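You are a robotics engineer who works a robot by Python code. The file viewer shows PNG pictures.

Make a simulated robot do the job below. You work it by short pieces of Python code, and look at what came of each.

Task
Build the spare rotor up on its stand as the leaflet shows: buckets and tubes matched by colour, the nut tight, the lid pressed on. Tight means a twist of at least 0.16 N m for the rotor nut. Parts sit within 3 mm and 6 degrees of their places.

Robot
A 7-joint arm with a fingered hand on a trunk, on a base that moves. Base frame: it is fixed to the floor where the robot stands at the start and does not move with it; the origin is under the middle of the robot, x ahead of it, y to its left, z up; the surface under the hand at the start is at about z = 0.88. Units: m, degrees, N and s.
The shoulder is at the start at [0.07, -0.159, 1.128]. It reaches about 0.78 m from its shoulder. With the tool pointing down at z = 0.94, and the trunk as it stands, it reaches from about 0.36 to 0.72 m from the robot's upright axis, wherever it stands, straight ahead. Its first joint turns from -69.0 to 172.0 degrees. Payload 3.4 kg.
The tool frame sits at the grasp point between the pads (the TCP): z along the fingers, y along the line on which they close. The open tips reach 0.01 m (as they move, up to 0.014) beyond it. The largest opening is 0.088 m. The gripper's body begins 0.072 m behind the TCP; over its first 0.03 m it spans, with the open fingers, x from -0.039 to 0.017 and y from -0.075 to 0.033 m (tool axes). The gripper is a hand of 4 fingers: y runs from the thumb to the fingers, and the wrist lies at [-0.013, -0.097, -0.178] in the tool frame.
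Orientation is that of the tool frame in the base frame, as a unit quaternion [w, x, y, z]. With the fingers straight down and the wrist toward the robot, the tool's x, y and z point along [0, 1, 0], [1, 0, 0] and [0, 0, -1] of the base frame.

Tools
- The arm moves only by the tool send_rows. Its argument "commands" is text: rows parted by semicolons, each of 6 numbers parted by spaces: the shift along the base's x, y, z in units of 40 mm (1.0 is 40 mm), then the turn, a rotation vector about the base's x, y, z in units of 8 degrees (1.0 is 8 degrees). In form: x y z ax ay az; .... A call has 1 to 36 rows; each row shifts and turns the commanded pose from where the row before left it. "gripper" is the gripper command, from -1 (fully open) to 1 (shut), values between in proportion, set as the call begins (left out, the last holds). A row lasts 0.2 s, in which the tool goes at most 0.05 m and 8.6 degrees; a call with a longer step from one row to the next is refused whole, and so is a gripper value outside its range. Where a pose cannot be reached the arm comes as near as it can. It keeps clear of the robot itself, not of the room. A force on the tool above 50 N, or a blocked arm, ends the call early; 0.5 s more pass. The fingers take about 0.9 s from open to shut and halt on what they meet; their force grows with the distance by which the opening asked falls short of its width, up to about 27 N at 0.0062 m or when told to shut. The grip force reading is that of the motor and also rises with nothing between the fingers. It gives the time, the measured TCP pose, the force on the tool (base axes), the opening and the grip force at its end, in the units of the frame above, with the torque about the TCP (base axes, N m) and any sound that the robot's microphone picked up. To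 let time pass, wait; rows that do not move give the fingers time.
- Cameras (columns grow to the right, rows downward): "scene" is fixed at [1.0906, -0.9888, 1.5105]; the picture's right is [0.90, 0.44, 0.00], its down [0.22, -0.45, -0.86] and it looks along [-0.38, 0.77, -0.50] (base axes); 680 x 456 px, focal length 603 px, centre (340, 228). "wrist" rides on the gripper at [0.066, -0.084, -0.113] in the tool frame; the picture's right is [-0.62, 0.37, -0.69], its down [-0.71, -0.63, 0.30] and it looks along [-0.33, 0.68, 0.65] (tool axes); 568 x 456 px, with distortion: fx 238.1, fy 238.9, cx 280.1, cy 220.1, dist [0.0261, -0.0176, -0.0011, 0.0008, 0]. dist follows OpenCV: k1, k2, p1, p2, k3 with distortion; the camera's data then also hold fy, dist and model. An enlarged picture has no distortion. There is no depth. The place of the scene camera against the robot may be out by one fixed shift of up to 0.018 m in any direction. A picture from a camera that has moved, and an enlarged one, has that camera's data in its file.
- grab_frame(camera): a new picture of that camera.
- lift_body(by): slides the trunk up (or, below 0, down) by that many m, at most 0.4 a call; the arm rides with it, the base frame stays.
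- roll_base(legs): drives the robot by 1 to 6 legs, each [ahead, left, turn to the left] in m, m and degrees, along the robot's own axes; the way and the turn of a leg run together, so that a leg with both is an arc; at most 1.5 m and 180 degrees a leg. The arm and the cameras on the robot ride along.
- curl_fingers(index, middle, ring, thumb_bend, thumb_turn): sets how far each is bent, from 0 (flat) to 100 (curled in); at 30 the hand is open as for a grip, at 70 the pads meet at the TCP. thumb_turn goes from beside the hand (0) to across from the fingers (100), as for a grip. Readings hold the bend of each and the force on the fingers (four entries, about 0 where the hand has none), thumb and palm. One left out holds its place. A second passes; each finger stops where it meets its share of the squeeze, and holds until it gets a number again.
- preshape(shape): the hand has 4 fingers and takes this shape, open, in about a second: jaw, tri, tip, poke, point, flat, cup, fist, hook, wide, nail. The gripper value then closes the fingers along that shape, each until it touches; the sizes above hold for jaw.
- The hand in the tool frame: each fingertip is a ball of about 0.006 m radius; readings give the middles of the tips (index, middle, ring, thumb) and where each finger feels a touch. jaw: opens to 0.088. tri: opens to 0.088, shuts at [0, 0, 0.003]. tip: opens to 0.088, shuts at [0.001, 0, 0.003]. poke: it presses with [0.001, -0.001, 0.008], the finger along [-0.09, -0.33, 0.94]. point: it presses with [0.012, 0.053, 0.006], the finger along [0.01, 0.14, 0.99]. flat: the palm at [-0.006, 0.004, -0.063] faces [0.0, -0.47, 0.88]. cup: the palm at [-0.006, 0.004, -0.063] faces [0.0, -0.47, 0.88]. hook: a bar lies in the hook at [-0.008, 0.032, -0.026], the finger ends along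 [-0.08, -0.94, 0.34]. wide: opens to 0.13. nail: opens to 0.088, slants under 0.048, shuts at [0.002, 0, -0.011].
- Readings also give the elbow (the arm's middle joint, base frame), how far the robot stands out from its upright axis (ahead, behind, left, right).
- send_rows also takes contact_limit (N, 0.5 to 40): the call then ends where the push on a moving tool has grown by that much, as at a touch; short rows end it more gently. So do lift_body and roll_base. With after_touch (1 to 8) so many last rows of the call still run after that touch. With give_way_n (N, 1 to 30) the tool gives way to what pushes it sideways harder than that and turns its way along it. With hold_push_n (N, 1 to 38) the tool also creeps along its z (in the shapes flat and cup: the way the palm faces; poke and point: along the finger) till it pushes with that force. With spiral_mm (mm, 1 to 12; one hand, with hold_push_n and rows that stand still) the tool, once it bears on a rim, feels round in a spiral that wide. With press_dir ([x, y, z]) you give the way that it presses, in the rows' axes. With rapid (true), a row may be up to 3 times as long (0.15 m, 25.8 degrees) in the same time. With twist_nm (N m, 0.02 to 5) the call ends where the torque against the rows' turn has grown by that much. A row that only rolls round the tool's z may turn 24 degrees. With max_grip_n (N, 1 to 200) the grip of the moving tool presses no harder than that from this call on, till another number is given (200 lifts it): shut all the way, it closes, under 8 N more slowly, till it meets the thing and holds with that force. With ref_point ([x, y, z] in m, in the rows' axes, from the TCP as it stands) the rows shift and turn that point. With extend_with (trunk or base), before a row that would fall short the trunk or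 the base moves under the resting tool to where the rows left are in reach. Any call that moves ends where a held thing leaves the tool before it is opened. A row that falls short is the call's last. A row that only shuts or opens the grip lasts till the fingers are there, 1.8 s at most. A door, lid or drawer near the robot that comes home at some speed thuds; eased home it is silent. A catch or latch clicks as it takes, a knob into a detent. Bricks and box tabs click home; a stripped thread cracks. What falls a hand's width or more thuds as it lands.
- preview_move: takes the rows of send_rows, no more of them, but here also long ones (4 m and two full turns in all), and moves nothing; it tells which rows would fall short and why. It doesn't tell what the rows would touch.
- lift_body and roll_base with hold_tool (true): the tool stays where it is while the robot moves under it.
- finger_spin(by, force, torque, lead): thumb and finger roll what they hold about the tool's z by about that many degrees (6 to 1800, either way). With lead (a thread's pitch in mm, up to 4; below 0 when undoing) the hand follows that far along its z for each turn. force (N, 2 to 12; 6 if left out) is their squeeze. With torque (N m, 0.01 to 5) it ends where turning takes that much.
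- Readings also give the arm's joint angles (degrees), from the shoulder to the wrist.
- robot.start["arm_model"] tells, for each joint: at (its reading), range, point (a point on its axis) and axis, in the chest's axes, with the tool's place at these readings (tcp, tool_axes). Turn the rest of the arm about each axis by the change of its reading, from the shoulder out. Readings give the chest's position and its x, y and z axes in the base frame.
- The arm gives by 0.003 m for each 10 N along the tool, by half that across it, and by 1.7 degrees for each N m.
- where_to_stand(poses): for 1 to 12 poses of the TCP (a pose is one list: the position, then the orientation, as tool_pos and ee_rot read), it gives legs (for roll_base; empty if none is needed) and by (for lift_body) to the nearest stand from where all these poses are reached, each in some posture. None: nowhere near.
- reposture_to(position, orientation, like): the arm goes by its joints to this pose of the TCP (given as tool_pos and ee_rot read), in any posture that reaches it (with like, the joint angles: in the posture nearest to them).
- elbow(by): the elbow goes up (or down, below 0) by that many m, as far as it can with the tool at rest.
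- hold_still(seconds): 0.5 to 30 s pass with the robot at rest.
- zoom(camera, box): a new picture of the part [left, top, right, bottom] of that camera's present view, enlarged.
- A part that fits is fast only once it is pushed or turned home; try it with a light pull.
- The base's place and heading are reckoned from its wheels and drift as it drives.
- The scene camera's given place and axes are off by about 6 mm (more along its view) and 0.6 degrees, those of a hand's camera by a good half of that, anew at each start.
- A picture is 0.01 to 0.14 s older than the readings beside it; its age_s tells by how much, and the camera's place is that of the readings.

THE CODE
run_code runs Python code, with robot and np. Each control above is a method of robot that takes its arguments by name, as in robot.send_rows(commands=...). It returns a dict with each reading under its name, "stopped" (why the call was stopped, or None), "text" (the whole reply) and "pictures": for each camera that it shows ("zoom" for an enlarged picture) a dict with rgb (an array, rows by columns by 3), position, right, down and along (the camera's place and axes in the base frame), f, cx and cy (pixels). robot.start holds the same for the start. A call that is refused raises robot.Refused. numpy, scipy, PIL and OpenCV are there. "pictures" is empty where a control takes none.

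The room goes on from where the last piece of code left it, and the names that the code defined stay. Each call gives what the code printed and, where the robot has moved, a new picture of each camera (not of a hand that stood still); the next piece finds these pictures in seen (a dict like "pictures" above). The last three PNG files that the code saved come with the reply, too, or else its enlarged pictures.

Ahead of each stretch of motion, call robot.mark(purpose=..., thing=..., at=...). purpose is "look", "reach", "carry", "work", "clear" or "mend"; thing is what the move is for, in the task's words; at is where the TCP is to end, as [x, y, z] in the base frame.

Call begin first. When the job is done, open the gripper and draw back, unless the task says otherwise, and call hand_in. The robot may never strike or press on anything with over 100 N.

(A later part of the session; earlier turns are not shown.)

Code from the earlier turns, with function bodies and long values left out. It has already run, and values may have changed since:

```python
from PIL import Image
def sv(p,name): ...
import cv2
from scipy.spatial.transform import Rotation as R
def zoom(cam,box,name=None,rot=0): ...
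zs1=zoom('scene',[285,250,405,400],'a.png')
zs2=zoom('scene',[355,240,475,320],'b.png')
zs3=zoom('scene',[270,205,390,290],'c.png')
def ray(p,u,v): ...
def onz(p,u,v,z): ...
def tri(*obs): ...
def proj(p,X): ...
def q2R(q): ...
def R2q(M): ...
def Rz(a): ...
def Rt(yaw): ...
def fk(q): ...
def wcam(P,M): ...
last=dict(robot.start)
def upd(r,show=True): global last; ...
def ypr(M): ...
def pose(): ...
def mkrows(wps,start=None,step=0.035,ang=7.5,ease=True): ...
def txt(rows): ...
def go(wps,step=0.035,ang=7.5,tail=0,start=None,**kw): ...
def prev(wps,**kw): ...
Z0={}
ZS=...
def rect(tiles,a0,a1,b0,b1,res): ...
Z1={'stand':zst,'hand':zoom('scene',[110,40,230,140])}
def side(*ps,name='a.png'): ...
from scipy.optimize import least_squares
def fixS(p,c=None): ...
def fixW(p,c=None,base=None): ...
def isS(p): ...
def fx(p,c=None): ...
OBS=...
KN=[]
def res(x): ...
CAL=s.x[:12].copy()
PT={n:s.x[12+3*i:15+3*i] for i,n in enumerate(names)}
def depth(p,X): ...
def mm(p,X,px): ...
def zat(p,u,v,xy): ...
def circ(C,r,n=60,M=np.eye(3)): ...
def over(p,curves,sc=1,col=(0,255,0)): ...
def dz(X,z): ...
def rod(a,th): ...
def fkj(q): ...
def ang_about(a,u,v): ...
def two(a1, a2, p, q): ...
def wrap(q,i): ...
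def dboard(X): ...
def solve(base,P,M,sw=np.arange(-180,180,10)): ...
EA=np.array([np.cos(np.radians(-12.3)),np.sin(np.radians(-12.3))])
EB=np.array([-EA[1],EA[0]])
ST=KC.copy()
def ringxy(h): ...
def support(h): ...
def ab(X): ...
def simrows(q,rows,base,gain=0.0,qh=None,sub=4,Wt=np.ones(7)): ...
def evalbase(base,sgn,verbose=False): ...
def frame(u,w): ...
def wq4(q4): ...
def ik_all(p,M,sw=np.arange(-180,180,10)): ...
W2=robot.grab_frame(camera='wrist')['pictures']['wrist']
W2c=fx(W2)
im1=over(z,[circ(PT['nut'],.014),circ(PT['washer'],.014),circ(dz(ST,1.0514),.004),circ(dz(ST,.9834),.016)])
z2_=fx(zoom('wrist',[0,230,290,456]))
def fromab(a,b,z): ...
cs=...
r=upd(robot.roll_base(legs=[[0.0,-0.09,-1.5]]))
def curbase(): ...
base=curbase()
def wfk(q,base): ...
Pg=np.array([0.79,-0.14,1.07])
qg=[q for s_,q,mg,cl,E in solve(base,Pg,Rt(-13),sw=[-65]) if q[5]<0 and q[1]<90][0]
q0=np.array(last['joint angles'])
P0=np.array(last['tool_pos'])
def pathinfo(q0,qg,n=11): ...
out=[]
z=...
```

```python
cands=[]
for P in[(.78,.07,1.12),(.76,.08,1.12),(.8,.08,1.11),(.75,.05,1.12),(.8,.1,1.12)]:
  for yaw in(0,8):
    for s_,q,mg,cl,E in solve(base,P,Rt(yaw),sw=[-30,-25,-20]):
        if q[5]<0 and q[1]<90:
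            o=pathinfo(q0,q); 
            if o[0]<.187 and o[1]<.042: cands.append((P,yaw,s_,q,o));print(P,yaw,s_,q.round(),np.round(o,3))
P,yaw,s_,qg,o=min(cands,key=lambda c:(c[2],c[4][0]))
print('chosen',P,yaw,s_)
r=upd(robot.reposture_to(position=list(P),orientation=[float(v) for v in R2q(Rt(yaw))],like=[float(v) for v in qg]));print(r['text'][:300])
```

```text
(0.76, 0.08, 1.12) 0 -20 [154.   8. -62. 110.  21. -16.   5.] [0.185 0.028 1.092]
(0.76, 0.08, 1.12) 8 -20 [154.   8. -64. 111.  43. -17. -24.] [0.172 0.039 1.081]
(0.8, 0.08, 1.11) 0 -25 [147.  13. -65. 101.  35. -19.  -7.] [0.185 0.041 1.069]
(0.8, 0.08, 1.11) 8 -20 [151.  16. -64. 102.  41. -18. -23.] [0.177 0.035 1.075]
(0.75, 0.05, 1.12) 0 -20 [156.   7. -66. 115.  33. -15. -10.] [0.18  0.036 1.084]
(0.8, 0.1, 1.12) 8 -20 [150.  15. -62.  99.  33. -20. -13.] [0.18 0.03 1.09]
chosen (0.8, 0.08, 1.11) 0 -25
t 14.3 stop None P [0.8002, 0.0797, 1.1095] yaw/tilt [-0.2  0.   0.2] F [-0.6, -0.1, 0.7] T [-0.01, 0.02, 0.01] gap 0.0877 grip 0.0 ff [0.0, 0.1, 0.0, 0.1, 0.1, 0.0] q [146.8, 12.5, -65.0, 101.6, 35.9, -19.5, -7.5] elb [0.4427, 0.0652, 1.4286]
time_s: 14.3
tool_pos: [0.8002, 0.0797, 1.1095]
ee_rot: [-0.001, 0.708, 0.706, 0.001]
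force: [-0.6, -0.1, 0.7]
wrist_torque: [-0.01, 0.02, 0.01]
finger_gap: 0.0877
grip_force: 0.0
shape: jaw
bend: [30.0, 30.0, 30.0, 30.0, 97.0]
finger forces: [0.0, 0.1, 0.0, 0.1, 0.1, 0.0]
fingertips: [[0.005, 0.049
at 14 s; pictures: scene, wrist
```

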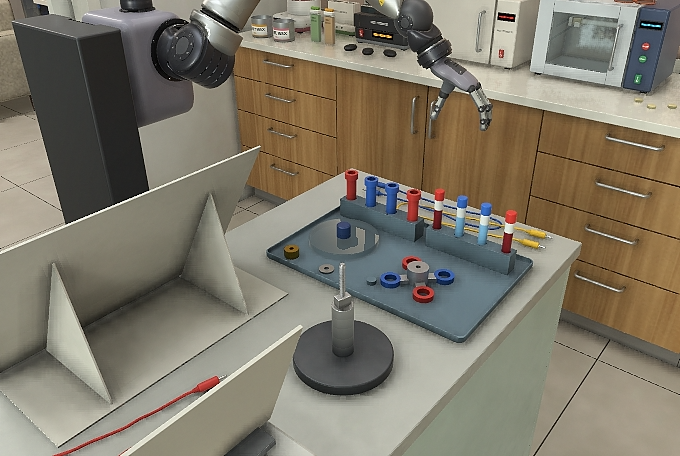

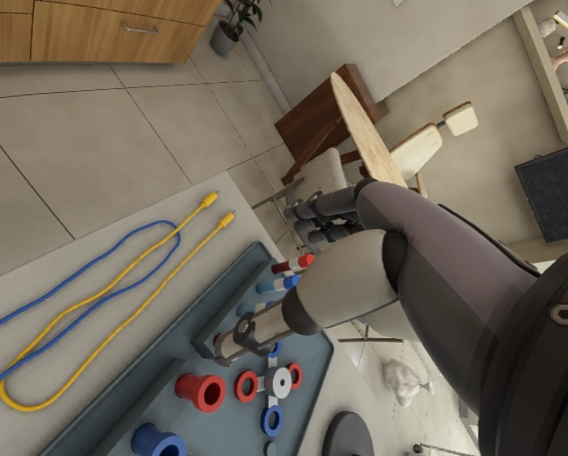

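```python
from scipy.ndimage import map_coordinates, gaussian_filter
def grad(p):
    if '_g' not in p:
        im=np.sqrt(p['rgb'].astype(float))*16;im=gaussian_filter(im,(1,1,0))
        p['_g']=(np.gradient(im,axis=1),np.gradient(im,axis=0))
    return p['_g']
def edgeval(G,uv,n):
    h,w=G[0].shape[:2];sh=uv.shape[:-1];u=uv[...,0].ravel();v=uv[...,1].ravel();nn=np.broadcast_to(n,uv.shape).reshape(-1,2)
    s=0
    for c in range(3):
        s=s+(map_coordinates(G[0][...,c],[v,u],order=1)*nn[:,0]+map_coordinates(G[1][...,c],[v,u],order=1)*nn[:,1])**2
    return np.sqrt(s).reshape(sh)
def fitc(p0,C,circles,search=20,M=np.eye(3),cam=None):
    # circles: list of (radius,dz); returns pixel of C, scale, inlier share
    p=fx(p0) if cam is None else cam;G=grad(p0);C=np.array(C,float)
    def curves(s):
        U=[];N=[]
        for r_,dz_ in circles:
            uv=proj(p,circ(C+M[:,2]*dz_*s,r_*s,61,M))[:-1];t=np.roll(uv,-1,0)-np.roll(uv,1,0);n=np.stack([t[:,1],-t[:,0]],1);n/=np.linalg.norm(n,axis=1)[:,None];U.append(uv);N.append(n)
        return np.vstack(U),np.vstack(N)
    U,N=curves(1.);g=np.arange(-search,search+.1,1.5);D=np.stack(np.meshgrid(g,g),-1).reshape(-1,1,2)
    sc=np.sqrt(np.minimum(edgeval(G,U[None]+D,N),25)).mean(1);d=D[sc.argmax(),0].copy();s=1.
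    for w in(3,2,1.5):
        U,N=curves(s);tt=np.linspace(-w,w,25);E=edgeval(G,(U+d)[:,None]+tt[None,:,None]*N[:,None],N[:,None]);i=E.argmax(1);ok=(i>0)&(i<24)&(E.max(1)>2.5)
        pts=(U+d)+tt[i][:,None]*N
        f=lambda x:np.r_[(((curves(x[2])[0]+x[:2]-pts)*N).sum(1))[ok],(x[2]-1)/.03]
        x=least_squares(f,np.r_[d,s],loss='soft_l1',f_scale=.4).x;d=x[:2];s=x[2]
    uv=proj(p,C)+d
    return uv,s,ok.mean(),curves(s)[0]+d
def zat3(cam,X,half=.03):
    # enlarged picture about a 3D point
    p=fx(robot.grab_frame(camera=cam)['pictures'][cam]);u,v=proj(p,X);h,w=p['rgb'].shape[:2]
    hh=max(half*p['f']/depth(p,X),h/12);hw=hh*w/h
    u=np.clip(u,hw,w-hw);v=np.clip(v,hh,h-hh)
    return zoom(cam,[round(u-hw),round(v-hh),round(u+hw),round(v+hh)])
def draw(p,pts,col=(0,255,0),im=None):
    im=p['rgb'].copy() if im is None else im
    for u,v in np.atleast_2d(pts): cv2.circle(im,(int(round(u*16)),int(round(v*16))),10,col,-1,cv2.LINE_AA,4)
    return im
FE={'hub':[(.019,0),(.0045,0)],'nut':[(.0138,0),(.0043,0)],'washer':[(.014,0),(.0045,0)],'peg':[(.009,0)]}
for n in('r1','r2','b1','b2'): FE[n]=[(.018,0),(.0111,0)]
for i in range(4): FE['B%d'%i]=[(.014,0),(.0085,0)]
OB=[]  # (name,pic,uv,group)
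def meas(p,ns,grp,search=20,im=None):
    im=p['rgb'].copy()
    for n in ns:
        uv,s,ok,cv=fitc(p,PT[n],FE[n],search);print(n,grp,uv.round(1),(uv-proj(fx(p),PT[n])).round(1),round(s,3),round(ok,2));draw(p,cv,im=im);OB.append((n,p,uv,grp))
    return im
i1=meas(zs2,['hub','r1','r2','b1','b2','peg'],'S',10);i2=meas(zs3,['nut','washer'],'S',10);i3=meas(ZS['buck'],['B0','B1','B2','B3'],'S',8)
i4=meas(Z0['rotor'],['hub','r1','r2','b1','b2','peg'],'W0',8);i5=meas(Z0['nut'],['nut','washer'],'W0',8);i6=meas(Z0['buck'],['B0','B1','B2','B3'],'W0',8)
za=zoom('wrist',[215,345,335,456]);zb=zoom('wrist',[115,350,245,456])
i7=meas(za,['hub','r1','b1'],'W',25);i8=meas(zb,['B3','B2'],'W',25)
Z3={'hand':zoom('scene',[405,60,519,136])}
P,M=pose();Z3['tips']=P+np.array(last['fingertips'])@M.T
side(i1,i3,name='a.png');side(i4,i6,name='b.png');side(i7,i8,draw(Z3['hand'],proj(fx(Z3['hand']),Z3['tips'])),name='c.png')
```

```text
hub S [357.3 152.9] [-0.1  0.3] 0.996 1.0
r1 S [323.2 123.2] [1.1 3.4] 0.996 0.62
r2 S [386.8 296.7] [0.  4.4] 0.996 0.99
b1 S [201.3 215.8] [-0.2  3.4] 0.994 1.0
b2 S [505.1 197.3] [-0.9  3.4] 0.994 0.99
peg S [ 92.7 223.1] [-1.4  0.2] 0.956 0.98
nut S [132.7 232.5] [ 0.2 -0.6] 1.005 0.98
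washer S [321.  339.2] [-0.5  0.5] 0.991 1.0
B0 S [169.9  63.6] [-0.4 -0.2] 0.996 0.95
B1 S [270.9  95.3] [-0.1 -0.6] 0.991 0.98
B2 S [376.3 128.4] [ 0.1 -0.2] 0.992 0.95
B3 S [486.9 163. ] [ 0.3 -0. ] 0.996 0.97
hub W0 [316.3 173.5] [ 0.5 -1.1] 0.996 1.0
r1 W0 [171.3 142.2] [2.3 1.3] 0.989 0.99
r2 W0 [378.5 248.7] [1.5 1.1] 0.989 0.98
b1 W0 [278.8 310.6] [1.8 0.9] 0.99 1.0
b2 W0 [284.1  96.2] [1.  2.2] 0.989 0.91
peg W0 [266.2 393.7] [ 2.2 -0.5] 0.991 1.0
nut W0 [159.4 343.9] [-0.6  0.2] 0.992 0.99
washer W0 [365.5 156.7] [-0.5  0.3] 0.996 1.0
B0 W0 [121.1 164.4] [0.8 0.9] 0.995 0.98
B1 W0 [291.7 153.4] [-0.3 -0.6] 0.993 0.98
B2 W0 [418.7 145.1] [ 0.8 -0.2] 0.993 0.97
B3 W0 [517.  138.8] [ 0.7 -0. ] 0.988 0.97
hub W [314.2 151.9] [-0.2 -1.8] 1.009 1.0
r1 W [173.7 167.9] [ 0.2 -2.1] 1.001 1.0
b1 W [279.4 305.1] [ 0.8 -0.7] 1.001 0.99
B3 W [422.9 181.3] [-4.4  0.2] 1.011 0.98
B2 W [235.5 458.3] [-8.3  5.9] 1.018 0.48
at 14 s; pictures: a.png, b.png, c.png
```

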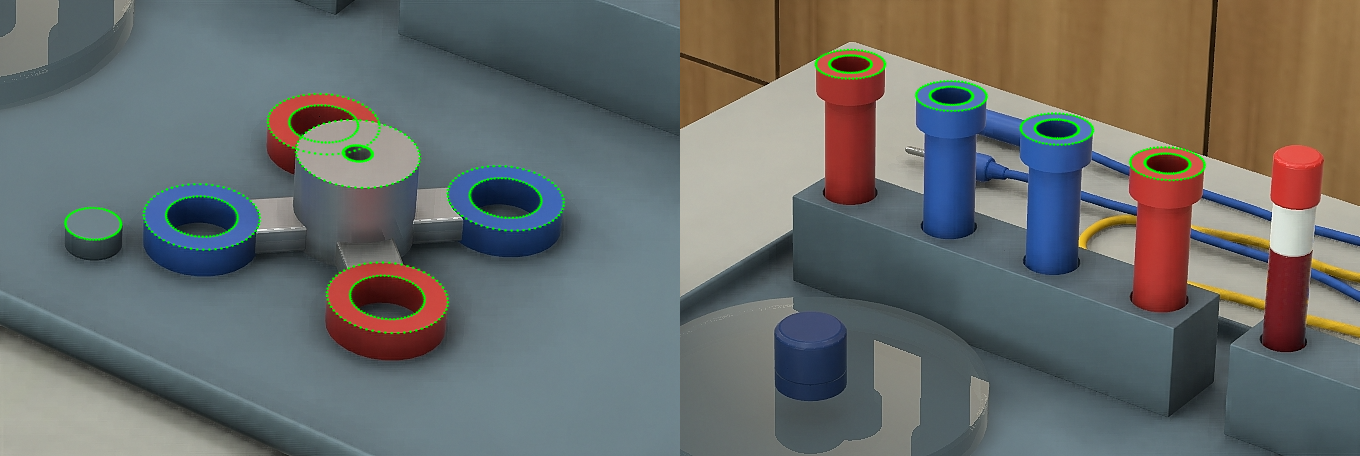

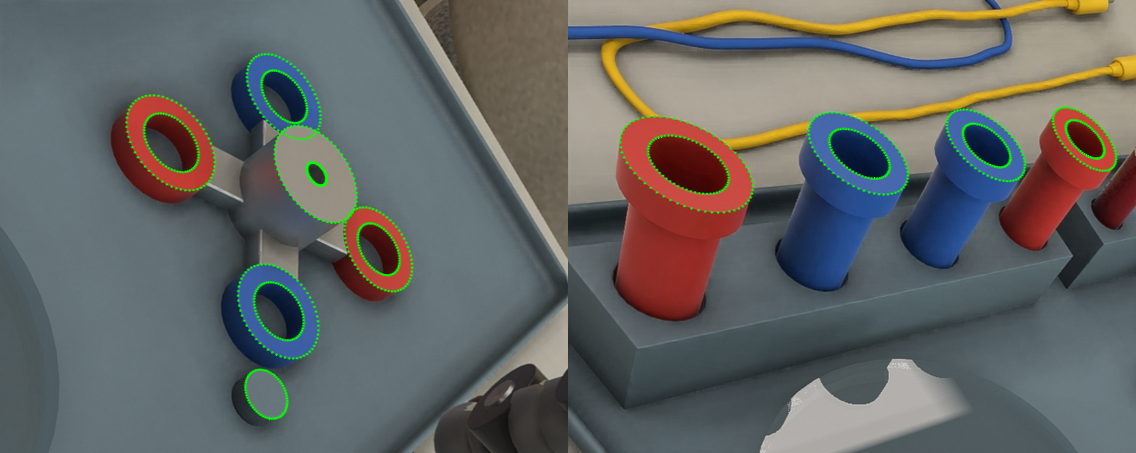

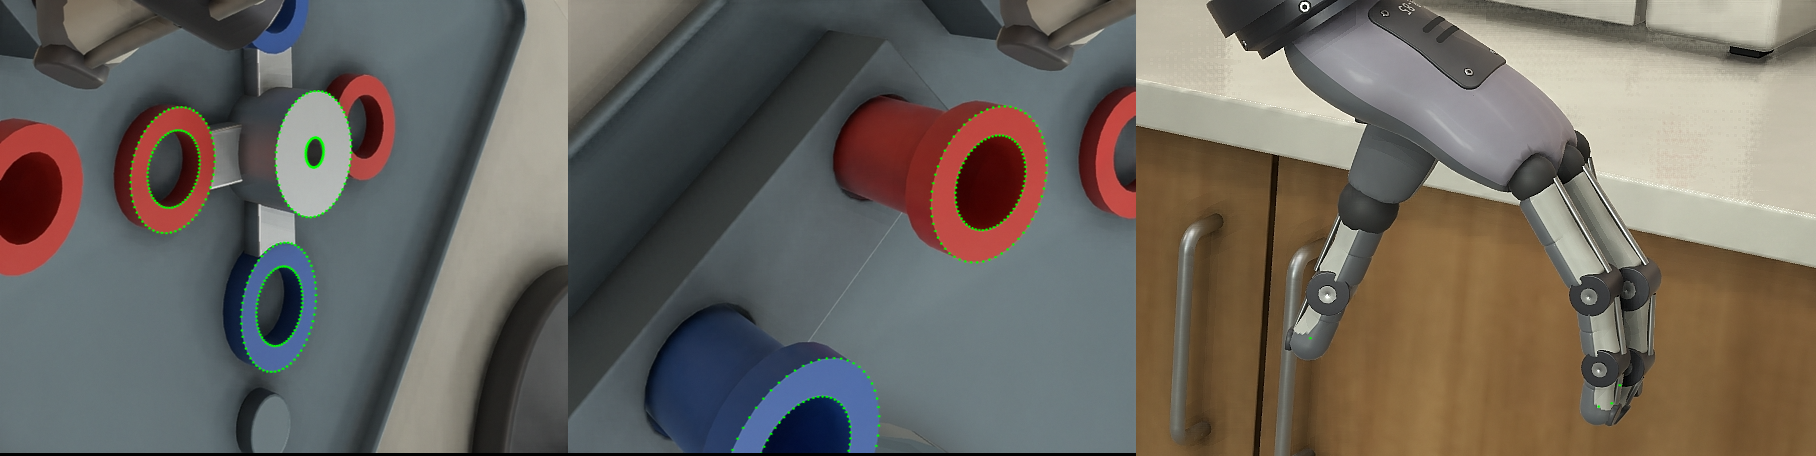

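```python
OB.pop()  # B2 was cut by the picture's edge
def G(gap): return float(np.clip(1-gap/.044,-1,1))
r=upd(robot.preshape(shape='tri'));print(r['fingertips'])
H=PT['hub']
wps=[((0.806,-0.04,1.085),Rt(-7)),((H[0]-.002,-0.115,1.04),Rt(-12)),((H[0],H[1],0.965),Rt(-13),.025)]
prev(wps)
r=go(wps,gripper=G(.062));print(r['fingertips'],r['chest position'])
```

```text
t 15.2 stop None P [0.8003, 0.08, 1.1097] yaw/tilt [-0.2  0.   0.2] F [-0.4, -0.7, -1.0] T [0.0, -0.02, 0.01] gap 0.0863 grip 0.1 ff [0.0, 0.0, 0.1, 0.0, 0.0, 0.0] q [146.8, 12.5, -65.0, 101.6, 35.9, -19.5, -7.5] elb [0.4427, 0.0652, 1.4286]
[[0.0062, 0.0494, 0.002], [-0.0068, 0.0506, 0.0025], [-0.0203, -0.0061, -0.0433], [-0.0006, -0.0502, 0.0007]]
every row is in reach
fingertips at the last pose, as now bent (base frame): [[0.861, -0.149, 0.964], [0.859, -0.163, 0.963], [0.801, -0.164, 1.01], [0.763, -0.134, 0.965]]
t 18.8 stop None P [0.8111, -0.1447, 0.9656] yaw/tilt [-12.8   0.2  -0.3] F [0.0, -0.1, -0.3] T [-0.04, 0.0, 0.01] gap 0.0626 grip 0.0 ff [0.0, 0.1, 0.0, 0.0, 0.0, 0.0] q [140.5, 42.8, -80.0, 104.1, 118.1, -22.8, -92.9] elb [0.5561, 0.0059, 1.3478]
[[0.0086, 0.0366, 0.0033], [-0.0066, 0.0363, 0.003], [-0.0208, -0.0057, -0.0458], [0.0003, -0.0377, 0.0033]] [0.1587, -0.1048, 1.2118]
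at 19 s; pictures: scene, wrist
```

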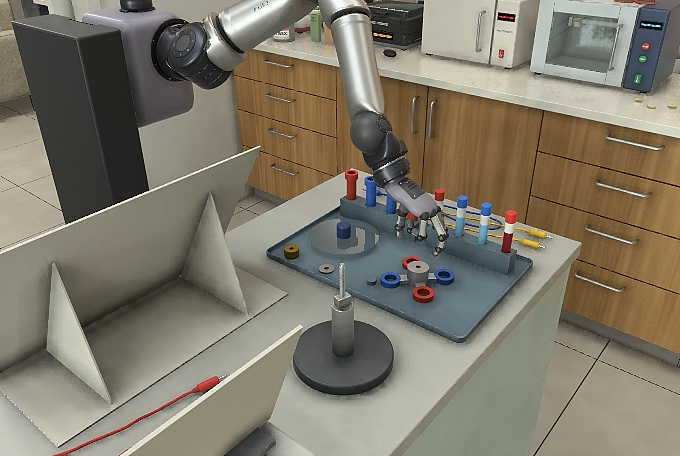

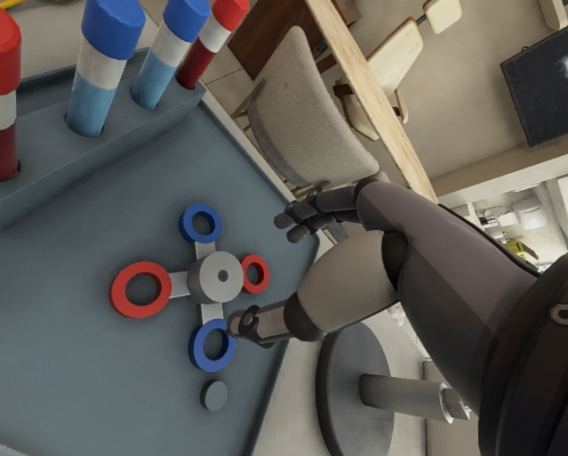

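```python
za=zoom('wrist',[95,195,295,355]);zb=zoom('wrist',[170,300,300,420]);zc=zoom('wrist',[385,360,499,452])
i1=meas(za,['hub','r1','r2','b2'],'W',20);i2=meas(zb,['b1','peg'],'W',20)
Z4={'hand':zoom('scene',[365,195,479,271]),'key':zc}
P,M=pose();Z4['tips']=P+np.array(last['fingertips'])@M.T
side(i1,i2,name='a.png');side(over(fx(zc),[circ(dz(ST,.9834),.016),np.array(cs[0:0]+[dz(ST,.998)])]),draw(Z4['hand'],proj(fx(Z4['hand']),Z4['tips'])),name='b.png')
```

```text
hub W [362.4 228.9] [-3.3 -5.2] 1.013 1.0
r1 W [139.3 264.7] [-3. -5.] 1.005 1.0
r2 W [454.6 222.4] [-0.1 -4. ] 0.998 0.92
b2 W [307.6  79.5] [-2.2 -4. ] 1.001 1.0
b1 W [213.  165.6] [-1.1 -3. ] 1.003 0.93
peg W [213.7 359.5] [-1.2  2.1] 1.009 0.92
at 19 s; pictures: a.png, b.png
```

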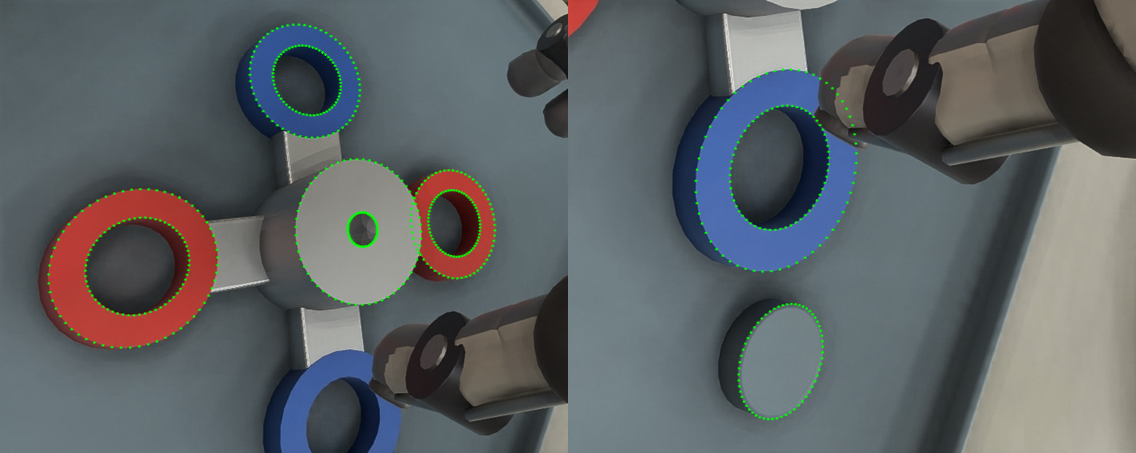

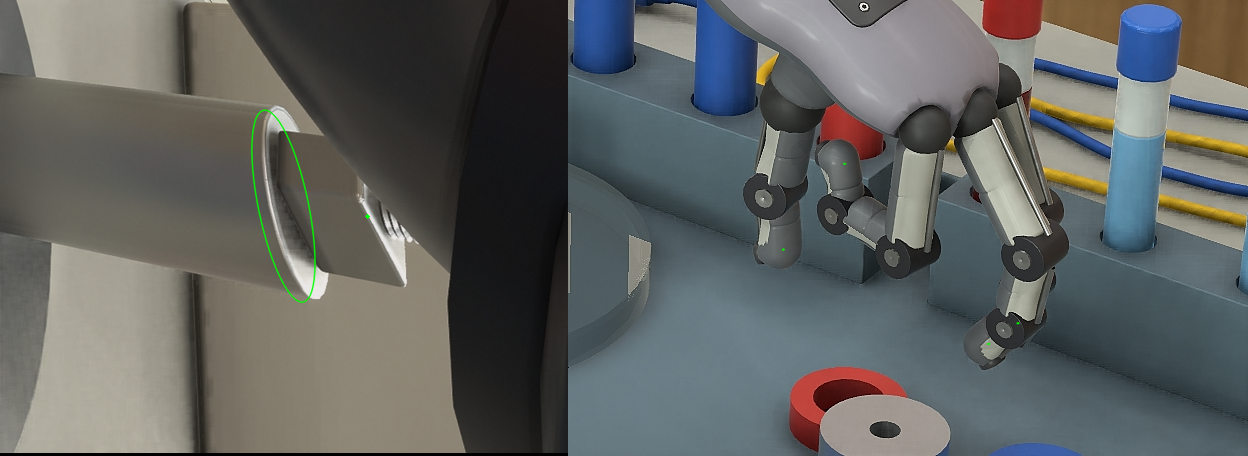

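```python
PT['sho']=dz(ST,.9834);FE['sho']=[(.0155,0)]
i1=meas(ZS['key'],['sho'],'S',6);i2=meas(Z1['stand'],['sho'],'W0',14);i3=meas(Z4['key'],['sho'],'W',18)
side(i1,i2,i3,name='a.png')
for n in['T0','T1','T2','T3','knob','k1','k2','corner']:
    for p,u,v in OBS[n]: OB.append((n,p,np.array([u,v],float),'Sm' if isS(p) else 'W0m'))
OB.append(('k1',Z4['key'],np.array([404,253.]),'Wm')); OB.append(('k2',Z4['key'],np.array([359,199.]),'Wm'))
KN2=[(Z4['hand'],Z4['tips'][3],(210,248),4),(Z4['hand'],Z4['tips'][2],(270,160),4),(Z4['hand'],Z4['tips'][1],(416,346),4),(Z3['hand'],Z3['tips'][3],(175,340),4),(Z3['hand'],Z3['tips'][2],(464,407),4)]
def BA(verbose=True):
    global CAL
    ns=sorted(set(o[0] for o in OB));keys=sorted(set(tuple(np.round(o[1]['position'],3)) for o in OB if o[3][0]=='W'))
    def cam(p,g,x):
        c=fx(p,x[:12])
        if g[0]=='W':
            e=x[16+6*keys.index(tuple(np.round(p['position'],3))):][:6];Q=R.from_rotvec(e[3:]).as_matrix();pos=c['position']+e[:3]
            if g[:2]=='W0':
                Qb=R.from_rotvec([0,0,x[15]]).as_matrix();pos=Qb@pos+x[12:15];Q=Qb@Q
            c['position']=pos
            for k_ in('right','down','along'): c[k_]=Q@c[k_]
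        return c
    n0=16+6*len(keys)
    def f(x,rep=False):
        c=x[:12];o=[c[:3]/.012,c[3:6]/np.radians(.45),c[6:9]/.0025,c[9:]/np.radians(.25),x[12:16]/[.005,.005,.001,.01],(x[16:n0].reshape(-1,6)/[.0003,.0003,.0003,.0012,.0012,.0012]).ravel()]
        Xs={n:x[n0+3*i:n0+3+3*i] for i,n in enumerate(ns)};cc={}
        for n,p,uv,g in OB:
            if id(p) not in cc: cc[id(p)]=cam(p,g,x)
            e=proj(cc[id(p)],Xs[n])-uv;o.append(e/(3 if g[-1]=='m' else .6))
            if rep and np.abs(e).max()>1.2: print(n,g,e.round(1))
        for p,X,uv,s in KN2: o.append((proj(fx(p,c),X)-uv)/s)
        for p,X,uv,s in KN: o.append((proj(fx(p,c),R.from_rotvec([0,0,x[15]]).apply(X)+x[12:15])-uv)/s)
        for g in (['B0','B1','B2','B3'],['T0','T1','T2','T3'],['r1','r2','b1','b2']):
            z=np.array([Xs[n][2] for n in g]);o.append((z-z.mean())/.0001)
        o.append((Xs['hub']-np.mean([Xs[n] for n in['r1','r2','b1','b2']],0))[:2]/.0001)
        return np.concatenate(o)
    x0=np.r_[CAL,np.zeros(n0-12),np.concatenate([PT[n] for n in ns])]
    s=least_squares(f,x0,loss='soft_l1',f_scale=2,x_scale=1e-3);f(s.x,verbose);CAL=s.x[:12].copy()
    print('cost',s.cost,CAL[:3],np.degrees(CAL[3:6]),CAL[6:9],np.degrees(CAL[9:]),'old base',s.x[12:16]);print(s.x[16:n0].reshape(-1,6)*[1e3,1e3,1e3,57,57,57])
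    for i,n in enumerate(ns):
        X=s.x[n0+3*i:n0+3+3*i].copy()
        if verbose: print(n,X,((X-PT[n])*1000).round(1))
        PT[n]=X
BA()
```

```text
sho S [342.3 297.8] [-2.6  0.8] 1.018 0.7
sho W0 [382.   80.6] [ 4.8 -6.4] 1.005 0.9
sho W [297.2 200.9] [14.  -1.4] 1.02 0.55
k1 W0m [  1.5 -15.2]
k1 Sm [7.9 3.9]
k2 W0m [-0.7 -2.9]
k2 Sm [-2.4  0.7]
k1 Wm [-1.6 17.1]
cost 33.276981927575 [ 0.0026  0.0023 -0.0099] [0.1215 0.5573 0.7167] [-0.      0.0006  0.0025] [0.2669 0.0461 0.1781] old base [-0.001   0.0011  0.0007  0.0009]
[[-0.0571 -0.0211  0.2851 -0.0037 -0.0578 -0.0186]
 [ 0.0093  0.0807 -0.0472  0.0289  0.0215  0.0201]
 [ 0.0172 -0.0202 -0.0273  0.0151  0.0103 -0.013 ]
 [ 0.1246 -0.0411 -0.2216  0.01   -0.0107  0.0144]]
B0 [0.5992 0.0272 0.9829] [-1.5  1.2 -0.3]
B1 [0.6483 0.0177 0.9829] [-1.3  1.8 -0.3]
B2 [0.6974 0.0082 0.9829] [-0.9  1.7 -0.3]
B3 [ 0.7464 -0.0012  0.9829] [-0.8  1.9 -0.4]
T0 [ 0.8005 -0.0117  1.0025] [-0.7  2.1 -0.5]
T1 [ 0.8464 -0.0204  1.0025] [-0.6  2.2 -0.4]
T2 [ 0.8925 -0.0294  1.0025] [-0.4  2.3 -0.3]
T3 [ 0.9386 -0.0381  1.0025] [-0.2  2.4 -0.3]
b1 [ 0.7714 -0.1685  0.8954] [ 0.2  1.1 -1. ]
b2 [ 0.8525 -0.1169  0.8954] [-0.   1.4 -1.1]
corner [ 0.5856 -0.2669  1.1466] [-1.6  3.  -0.5]
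hub [ 0.8119 -0.1427  0.9154] [-0.1  2.2 -0.4]
k1 [ 0.7757 -0.3856  0.9986] [3.9 0.6 1. ]
k2 [ 0.7839 -0.3671  0.9982] [ 0.1  2.8 -0.7]
knob [ 0.6329 -0.0763  0.9206] [-1.   1.7 -0.6]
nut [ 0.5693 -0.1692  0.9013] [-1.   1.7 -0.6]
peg [ 0.7416 -0.184   0.8933] [-0.3  1.4 -0.1]
r1 [ 0.7862 -0.1022  0.8953] [ 0.3  1.3 -1. ]
r2 [ 0.8377 -0.1832  0.8954] [ 0.7  1.2 -1.2]
sho [ 0.7835 -0.3794  0.984 ] [0.8 1.  0.6]
washer [ 0.6517 -0.1835  0.8893] [-0.7  1.8 -0.9]
at 19 s; pictures: a.png
```

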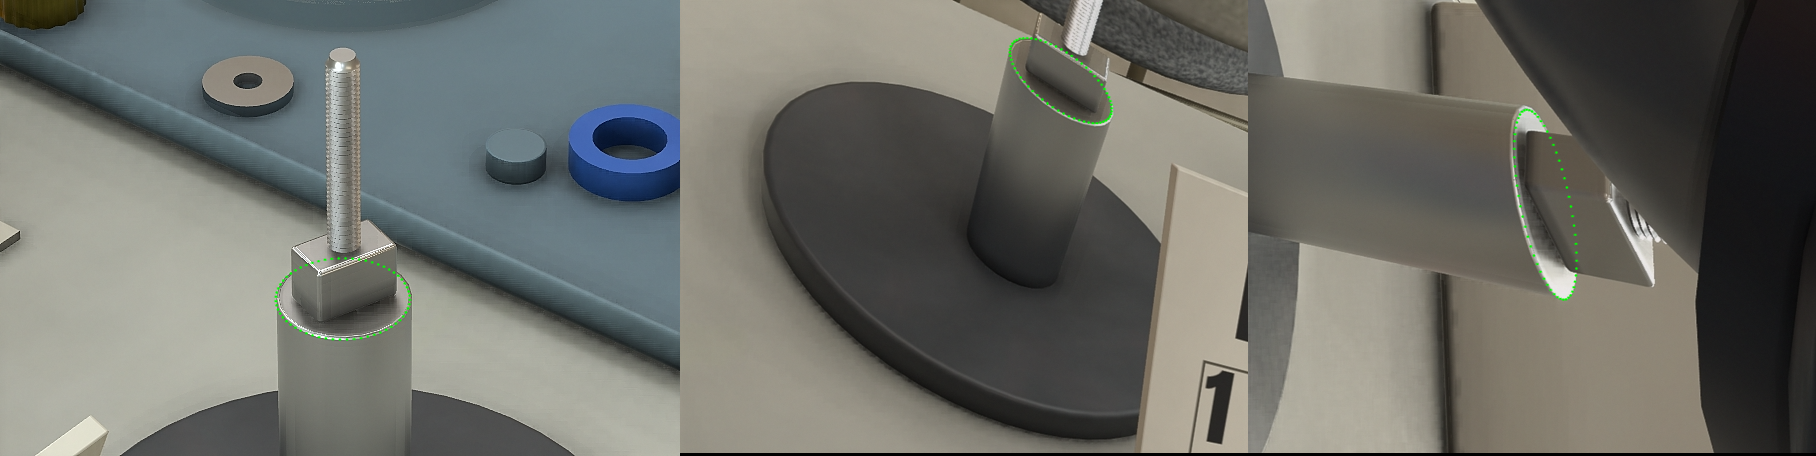

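```python
for i,o in enumerate(OB):
    if o[0]=='k1' and o[3]=='Wm': OB[i]=('k1',o[1],np.array([404,286.]),'Wm')
BA(False);print(PT['hub'],PT['sho'],PT['k1'],PT['k2'])
def ontool(p,u,v,axis,val,PM=None):
    P,M=pose() if PM is None else PM
    o,d=ray(fx(p),u,v);o=M.T@(o-P);d=M.T@d;return o+d*(val-o[axis])/d[axis]
print('ring PIP',ontool(Z4['hand'],325,258,0,-.030),'DIP',ontool(Z4['hand'],265,214,0,-.029),'thumb IP',ontool(Z4['hand'],195,197,0,-.008),'mid PIP',ontool(Z4['hand'],454,260,0,-.015))
k=fx(ZS['key']);cs=[onz(k,u,v,PT['sho'][2]+.014) for u,v in[(292,249),(320,273),(397,244),(369,221)]]
print('key heading',np.degrees(np.arctan2(*((cs[2]-cs[1]+cs[3]-cs[0])[1::-1]))),np.degrees(np.arctan2(*((cs[1]-cs[0]+cs[2]-cs[3])[1::-1])))+90,np.mean(cs,0),np.degrees(np.arctan2(*(PT['k2']-PT['k1'])[1::-1])))
print('rotor red heading',np.degrees(np.arctan2(*(PT['r1']-PT['r2'])[1::-1])),np.degrees(np.arctan2(*(PT['b2']-PT['b1'])[1::-1])))
Image.fromarray(cv2.resize(ZS['key']['rgb'][200:350,260:430],None,fx=6,fy=6,interpolation=cv2.INTER_CUBIC)).save('a.png')
```

```text
cost 17.587106875975522 [ 0.0025  0.0023 -0.0096] [0.1072 0.5503 0.7151] [0.     0.0006 0.0026] [0.2645 0.0335 0.1725] old base [-0.001   0.001   0.0007  0.001 ]
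[[-0.056  -0.025   0.288  -0.0035 -0.0616 -0.0183]
 [ 0.0088  0.0833 -0.0507  0.0308  0.0228  0.0203]
 [ 0.0172 -0.0178 -0.0265  0.0141  0.0098 -0.0136]
 [ 0.1266 -0.0411 -0.2209  0.0122 -0.0089  0.0149]]
[ 0.8119 -0.1427  0.9154] [ 0.7835 -0.3793  0.984 ] [ 0.7728 -0.3845  0.9981] [ 0.7839 -0.367   0.9981]
ring PIP [-0.03    0.0186 -0.0299] DIP [-0.029  -0.0021 -0.0357] thumb IP [-0.008  -0.0394 -0.0182] mid PIP [-0.015   0.0499 -0.0343]
key heading 58.25931432785023 62.039130156635096 [ 0.7835 -0.378   0.998 ] 57.599931019629125
rotor red heading 122.46883449175282 32.48884450663949
at 19 s; pictures: a.png
```

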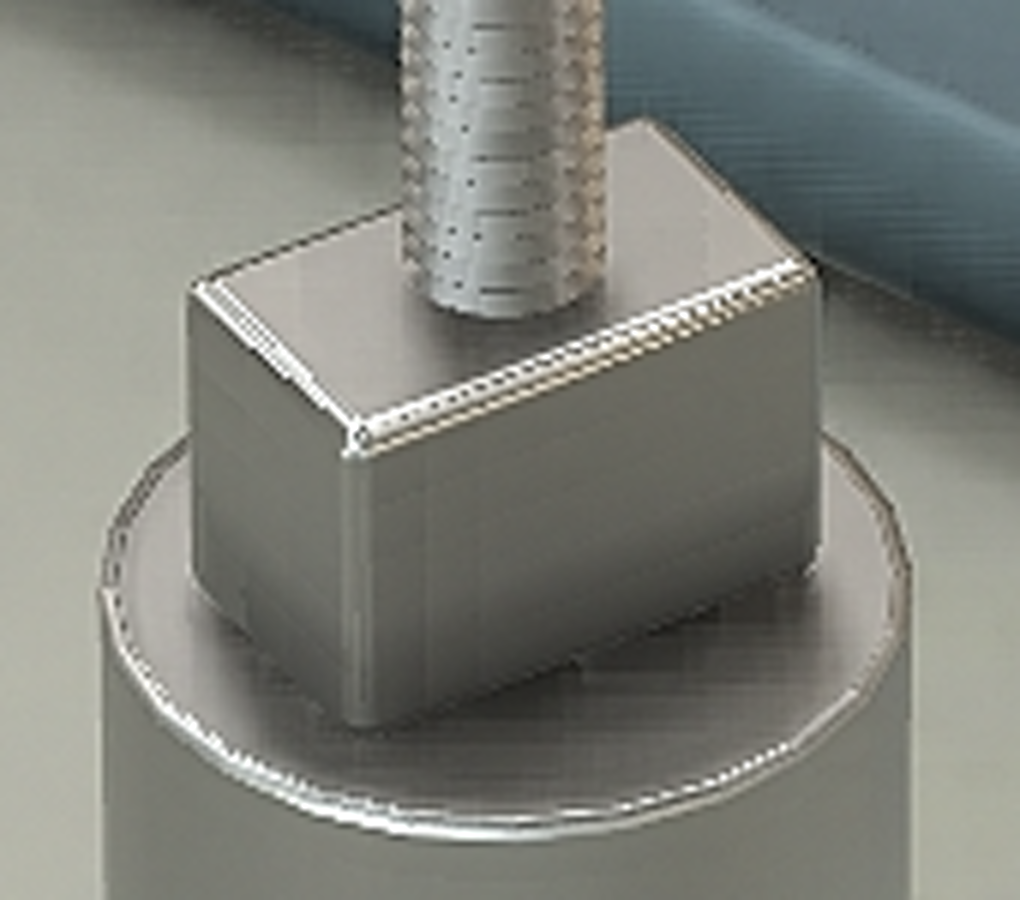

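```python
H=PT['hub'].copy()
r=go([((H[0],H[1]-.0005,0.9095),Rt(-13))],step=.02)
r=upd(robot.send_rows(commands='0 0 0 0 0 0',gripper=1,max_grip_n=16));print(r['fingertips'],r['text'][-400:])
zoom('scene',[365,225,479,301],'a.png')
```

```text
t 20.1 stop None P [0.8118, -0.1444, 0.9085] yaw/tilt [-12.8  -0.2   0. ] F [-0.2, 0.4, 0.0] T [-0.01, -0.01, -0.02] gap 0.0626 grip 0.1 ff [0.1, 0.1, 0.1, 0.0, 0.1, 0.1] q [128.1, 49.2, -70.2, 100.3, 133.0, -26.3, -101.6] elb [0.5777, 0.0103, 1.3027]
t 22.3 stop None P [0.8119, -0.1445, 0.9084] yaw/tilt [-12.8  -0.3   0. ] F [0.7, 0.2, 0.6] T [0.01, 0.03, 0.0] gap 0.0297 grip 13.9 ff [7.4, 6.0, 0.1, 0.0, 12.4, 0.0] q [128.0, 49.3, -70.2, 100.3, 133.1, -26.3, -101.6] elb [0.5777, 0.0103, 1.3027]
[[0.0084, 0.0204, 0.0033], [-0.0063, 0.0194, 0.0032], [-0.0214, -0.0051, -0.0511], [-0.0001, -0.0241, 0.0034]] [128.0, 49.3, -70.2, 100.3, 133.1, -26.3, -101.6]
elbow: [0.5777, 0.0103, 1.3027]
joints allow a turn about the tool's z of: [130.0, -120.0]
trunk travel left (down, up): [-0.835, 0.005]
robot x, y, heading: [0.1554, -0.1078, 77.9]
stands out: [0.277, 0.23, 0.265, 0.7]
chest position: [0.159, -0.1047, 1.2118]
chest axes: [[0.2101, 0.9777, 0.0001], [-0.9777, 0.2101, 0.0022], [0.0022, -0.0005, 1.0]]
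at 22 s; pictures: scene, wrist, a.png
```

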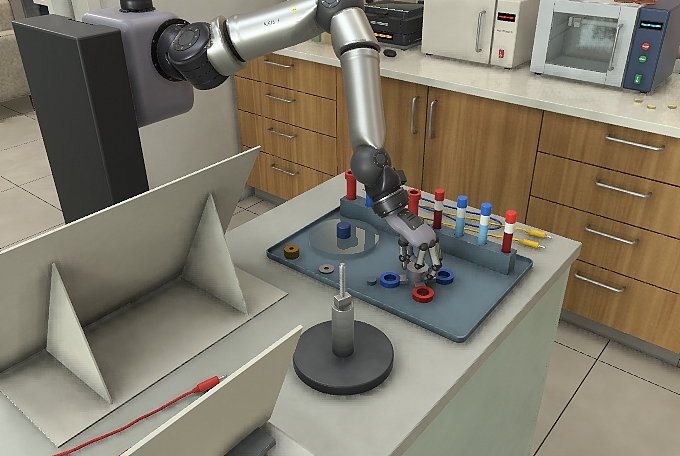

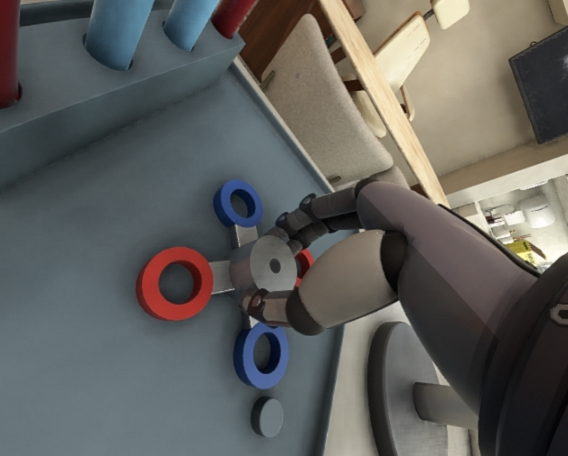

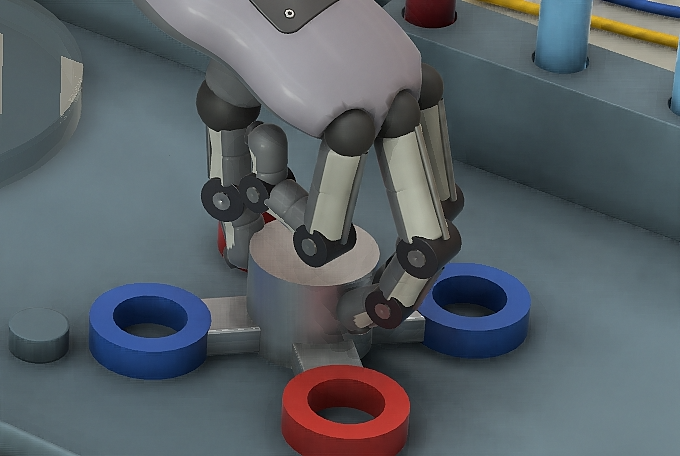

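```python
ST=np.array([.7835,-.3790,.998]);KEYH=58.2
P,M=pose()
def rotor_pts(C,Mr):
    # C: hub top centre, Mr: rotor axes (x along red r1)
    d={'hub':C}
    for n,v in(('r1',(1,0)),('r2',(-1,0)),('b1',(0,1)),('b2',(0,-1))): d[n]=C+Mr@np.array([v[0]*.048,v[1]*.048,-.020])
    return d
def fitrotor(C,Mr,views,search=15,fixz=None):
    obs=[];ims=[]
    for p,ns in views:
        im=p['rgb'].copy();d=rotor_pts(C,Mr)
        for n in ns:
            uv,s,ok,cv=fitc(p,d[n],FE[n],search,M=Mr);draw(p,cv,im=im);obs.append((fx(p),n,uv));print(n,(uv-proj(fx(p),d[n])).round(1),round(s,3),round(ok,2),end=' | ')
        ims.append(im)
    def f(x):
        d=rotor_pts(C+x[:3],R.from_rotvec(x[3:]).as_matrix()@Mr)
        return np.r_[np.concatenate([proj(p,d[n])-uv for p,n,uv in obs]),x[3:5]/.05]
    s=least_squares(f,np.zeros(6),x_scale=1e-3);print('\nres',s.fun.round(1))
    return C+s.x[:3],R.from_rotvec(s.x[3:]).as_matrix()@Mr,ims
za=zoom('wrist',[125,170,335,400])
C,Mr,ims=fitrotor(PT['hub'],Rz(122.47),[(za,['hub','r1','b1','b2'])])
print(C,R.from_matrix(Mr).as_euler('ZYX',degrees=True));Ct,Mt=M.T@(C-P),M.T@Mr;print('in tool',Ct)
yawS=ypr(M)[0]+KEYH-R.from_matrix(Mr).as_euler('ZYX',degrees=True)[0];MS=Rt(yawS)
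Pg=np.r_[ST[:2],1.052+.030+.008]-MS@Ct;print(yawS,Pg)
robot.mark(purpose='carry',thing='rotor',at=[float(Pg[0]),float(Pg[1]),1.007])
wps=[(P+[0,0,.03],M,.02),(P+[-.006,-.035,.11],Rt(-25)),((.795,-.26,1.09),Rt(-50)),(Pg,MS,.03)]
prev(wps);r=go(wps)
```

```text
hub [-5.3  5.2] 1.021 0.94 | r1 [-9.3  7.6] 1.021 1.0 | b1 [-4.8  7.2] 1.015 0.96 | b2 [-6.   2.8] 1.014 1.0 | 
res [-0. -0.  0.  0. -0.  0.  0. -0.  0.  0.]
[ 0.8095 -0.1413  0.9152] [122.8129  -0.0362   0.0228]
in tool [ 0.0026 -0.003  -0.0068]
-77.36499207668359 [ 0.7817 -0.3825  1.0832]
every row is in reach
fingertips at the last pose, as now bent (base frame): [[0.795, -0.399, 1.081], [0.78, -0.401, 1.081], [0.761, -0.38, 1.135], [0.777, -0.358, 1.081]]
t 26.4 stop None P [0.7845, -0.38, 1.0847] yaw/tilt [-77.7  -0.1  -0. ] F [-0.8, 0.4, -2.4] T [0.0, -0.01, -0.01] gap 0.027 grip 16.2 ff [8.9, 7.5, 0.0, 0.1, 15.1, 0.0] q [123.5, 60.6, -111.1, 79.2, 61.9, -48.6, 18.2] elb [0.5952, -0.0375, 1.2811]
at 26 s; pictures: scene, wrist, 079_zoom.png
```

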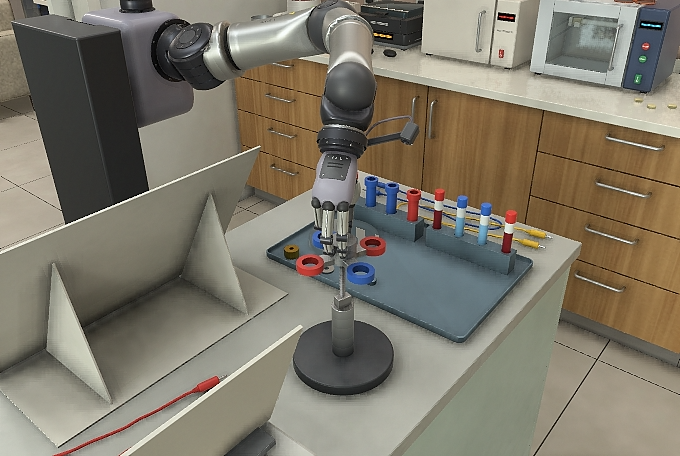

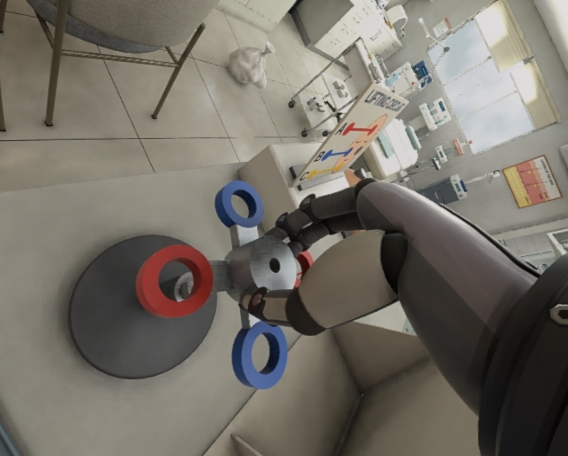

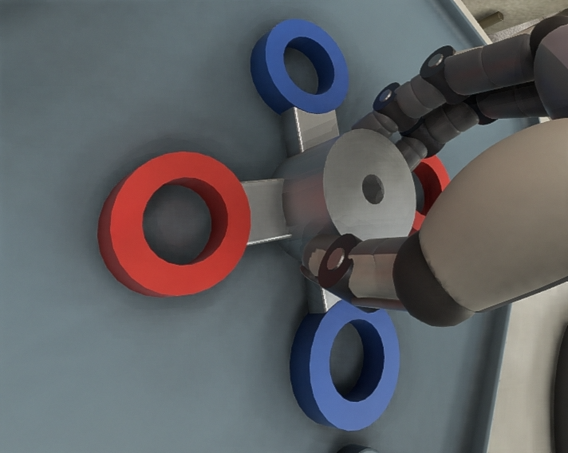

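```python
P,M=pose()
za=zoom('wrist',[125,170,335,400]);zs=zoom('scene',[283,225,397,301]);zb=zoom('wrist',[55,225,235,390])
C,Mr,ims=fitrotor(P+M@Ct,M@Mt,[(za,['hub','r1','b1','b2']),(zs,['r1','r2','b2'])])
print('hub',C,R.from_matrix(Mr).as_euler('ZYX',degrees=True),'in tool',M.T@(C-P),'bottom',C-Mr[:,2]*.03)
side(*ims,name='a.png')
PT['disc']=dz(ST,.896);FE['disc']=[(.066,0)]
side(over(fx(zb),[circ(dz(ST,.896),.066),circ(dz(ST,.984),.016)]),over(fx(zs1),[circ(dz(ST,.896),.066),circ(dz(ST,.896),.016)]),name='b.png')
side(over(fx(zs),[np.array([dz(ST,.998),dz(ST,1.052)]),circ(C-Mr[:,2]*.03,.019,M=Mr),circ(C-Mr[:,2]*.03,.0045,M=Mr)],2),name='c.png')
```

```text
hub [0.5 2.4] 0.993 0.89 | r1 [ 2.7 -1.6] 0.974 0.99 | b1 [-0.8  2.3] 1.0 0.97 | b2 [3.3 4.9] 0.978 0.98 | r1 [-12.5   9. ] 1.001 0.98 | r2 [-19.7   0.2] 0.997 0.99 | b2 [-21.7   8. ] 0.998 0.94 | 
res [ 2.2  2.3  3.5  1.3  1.1  1.4  3.4  1.9  3.1  2.4  3.2  0.3  1.9  1.3 -0.2  0.2]
hub [ 0.784  -0.3777  1.09  ] [56.0376  0.5998  0.4708] in tool [ 0.     -0.0024 -0.0053] bottom [ 0.7836 -0.3778  1.06  ]
at 26 s; pictures: a.png, b.png, c.png
```

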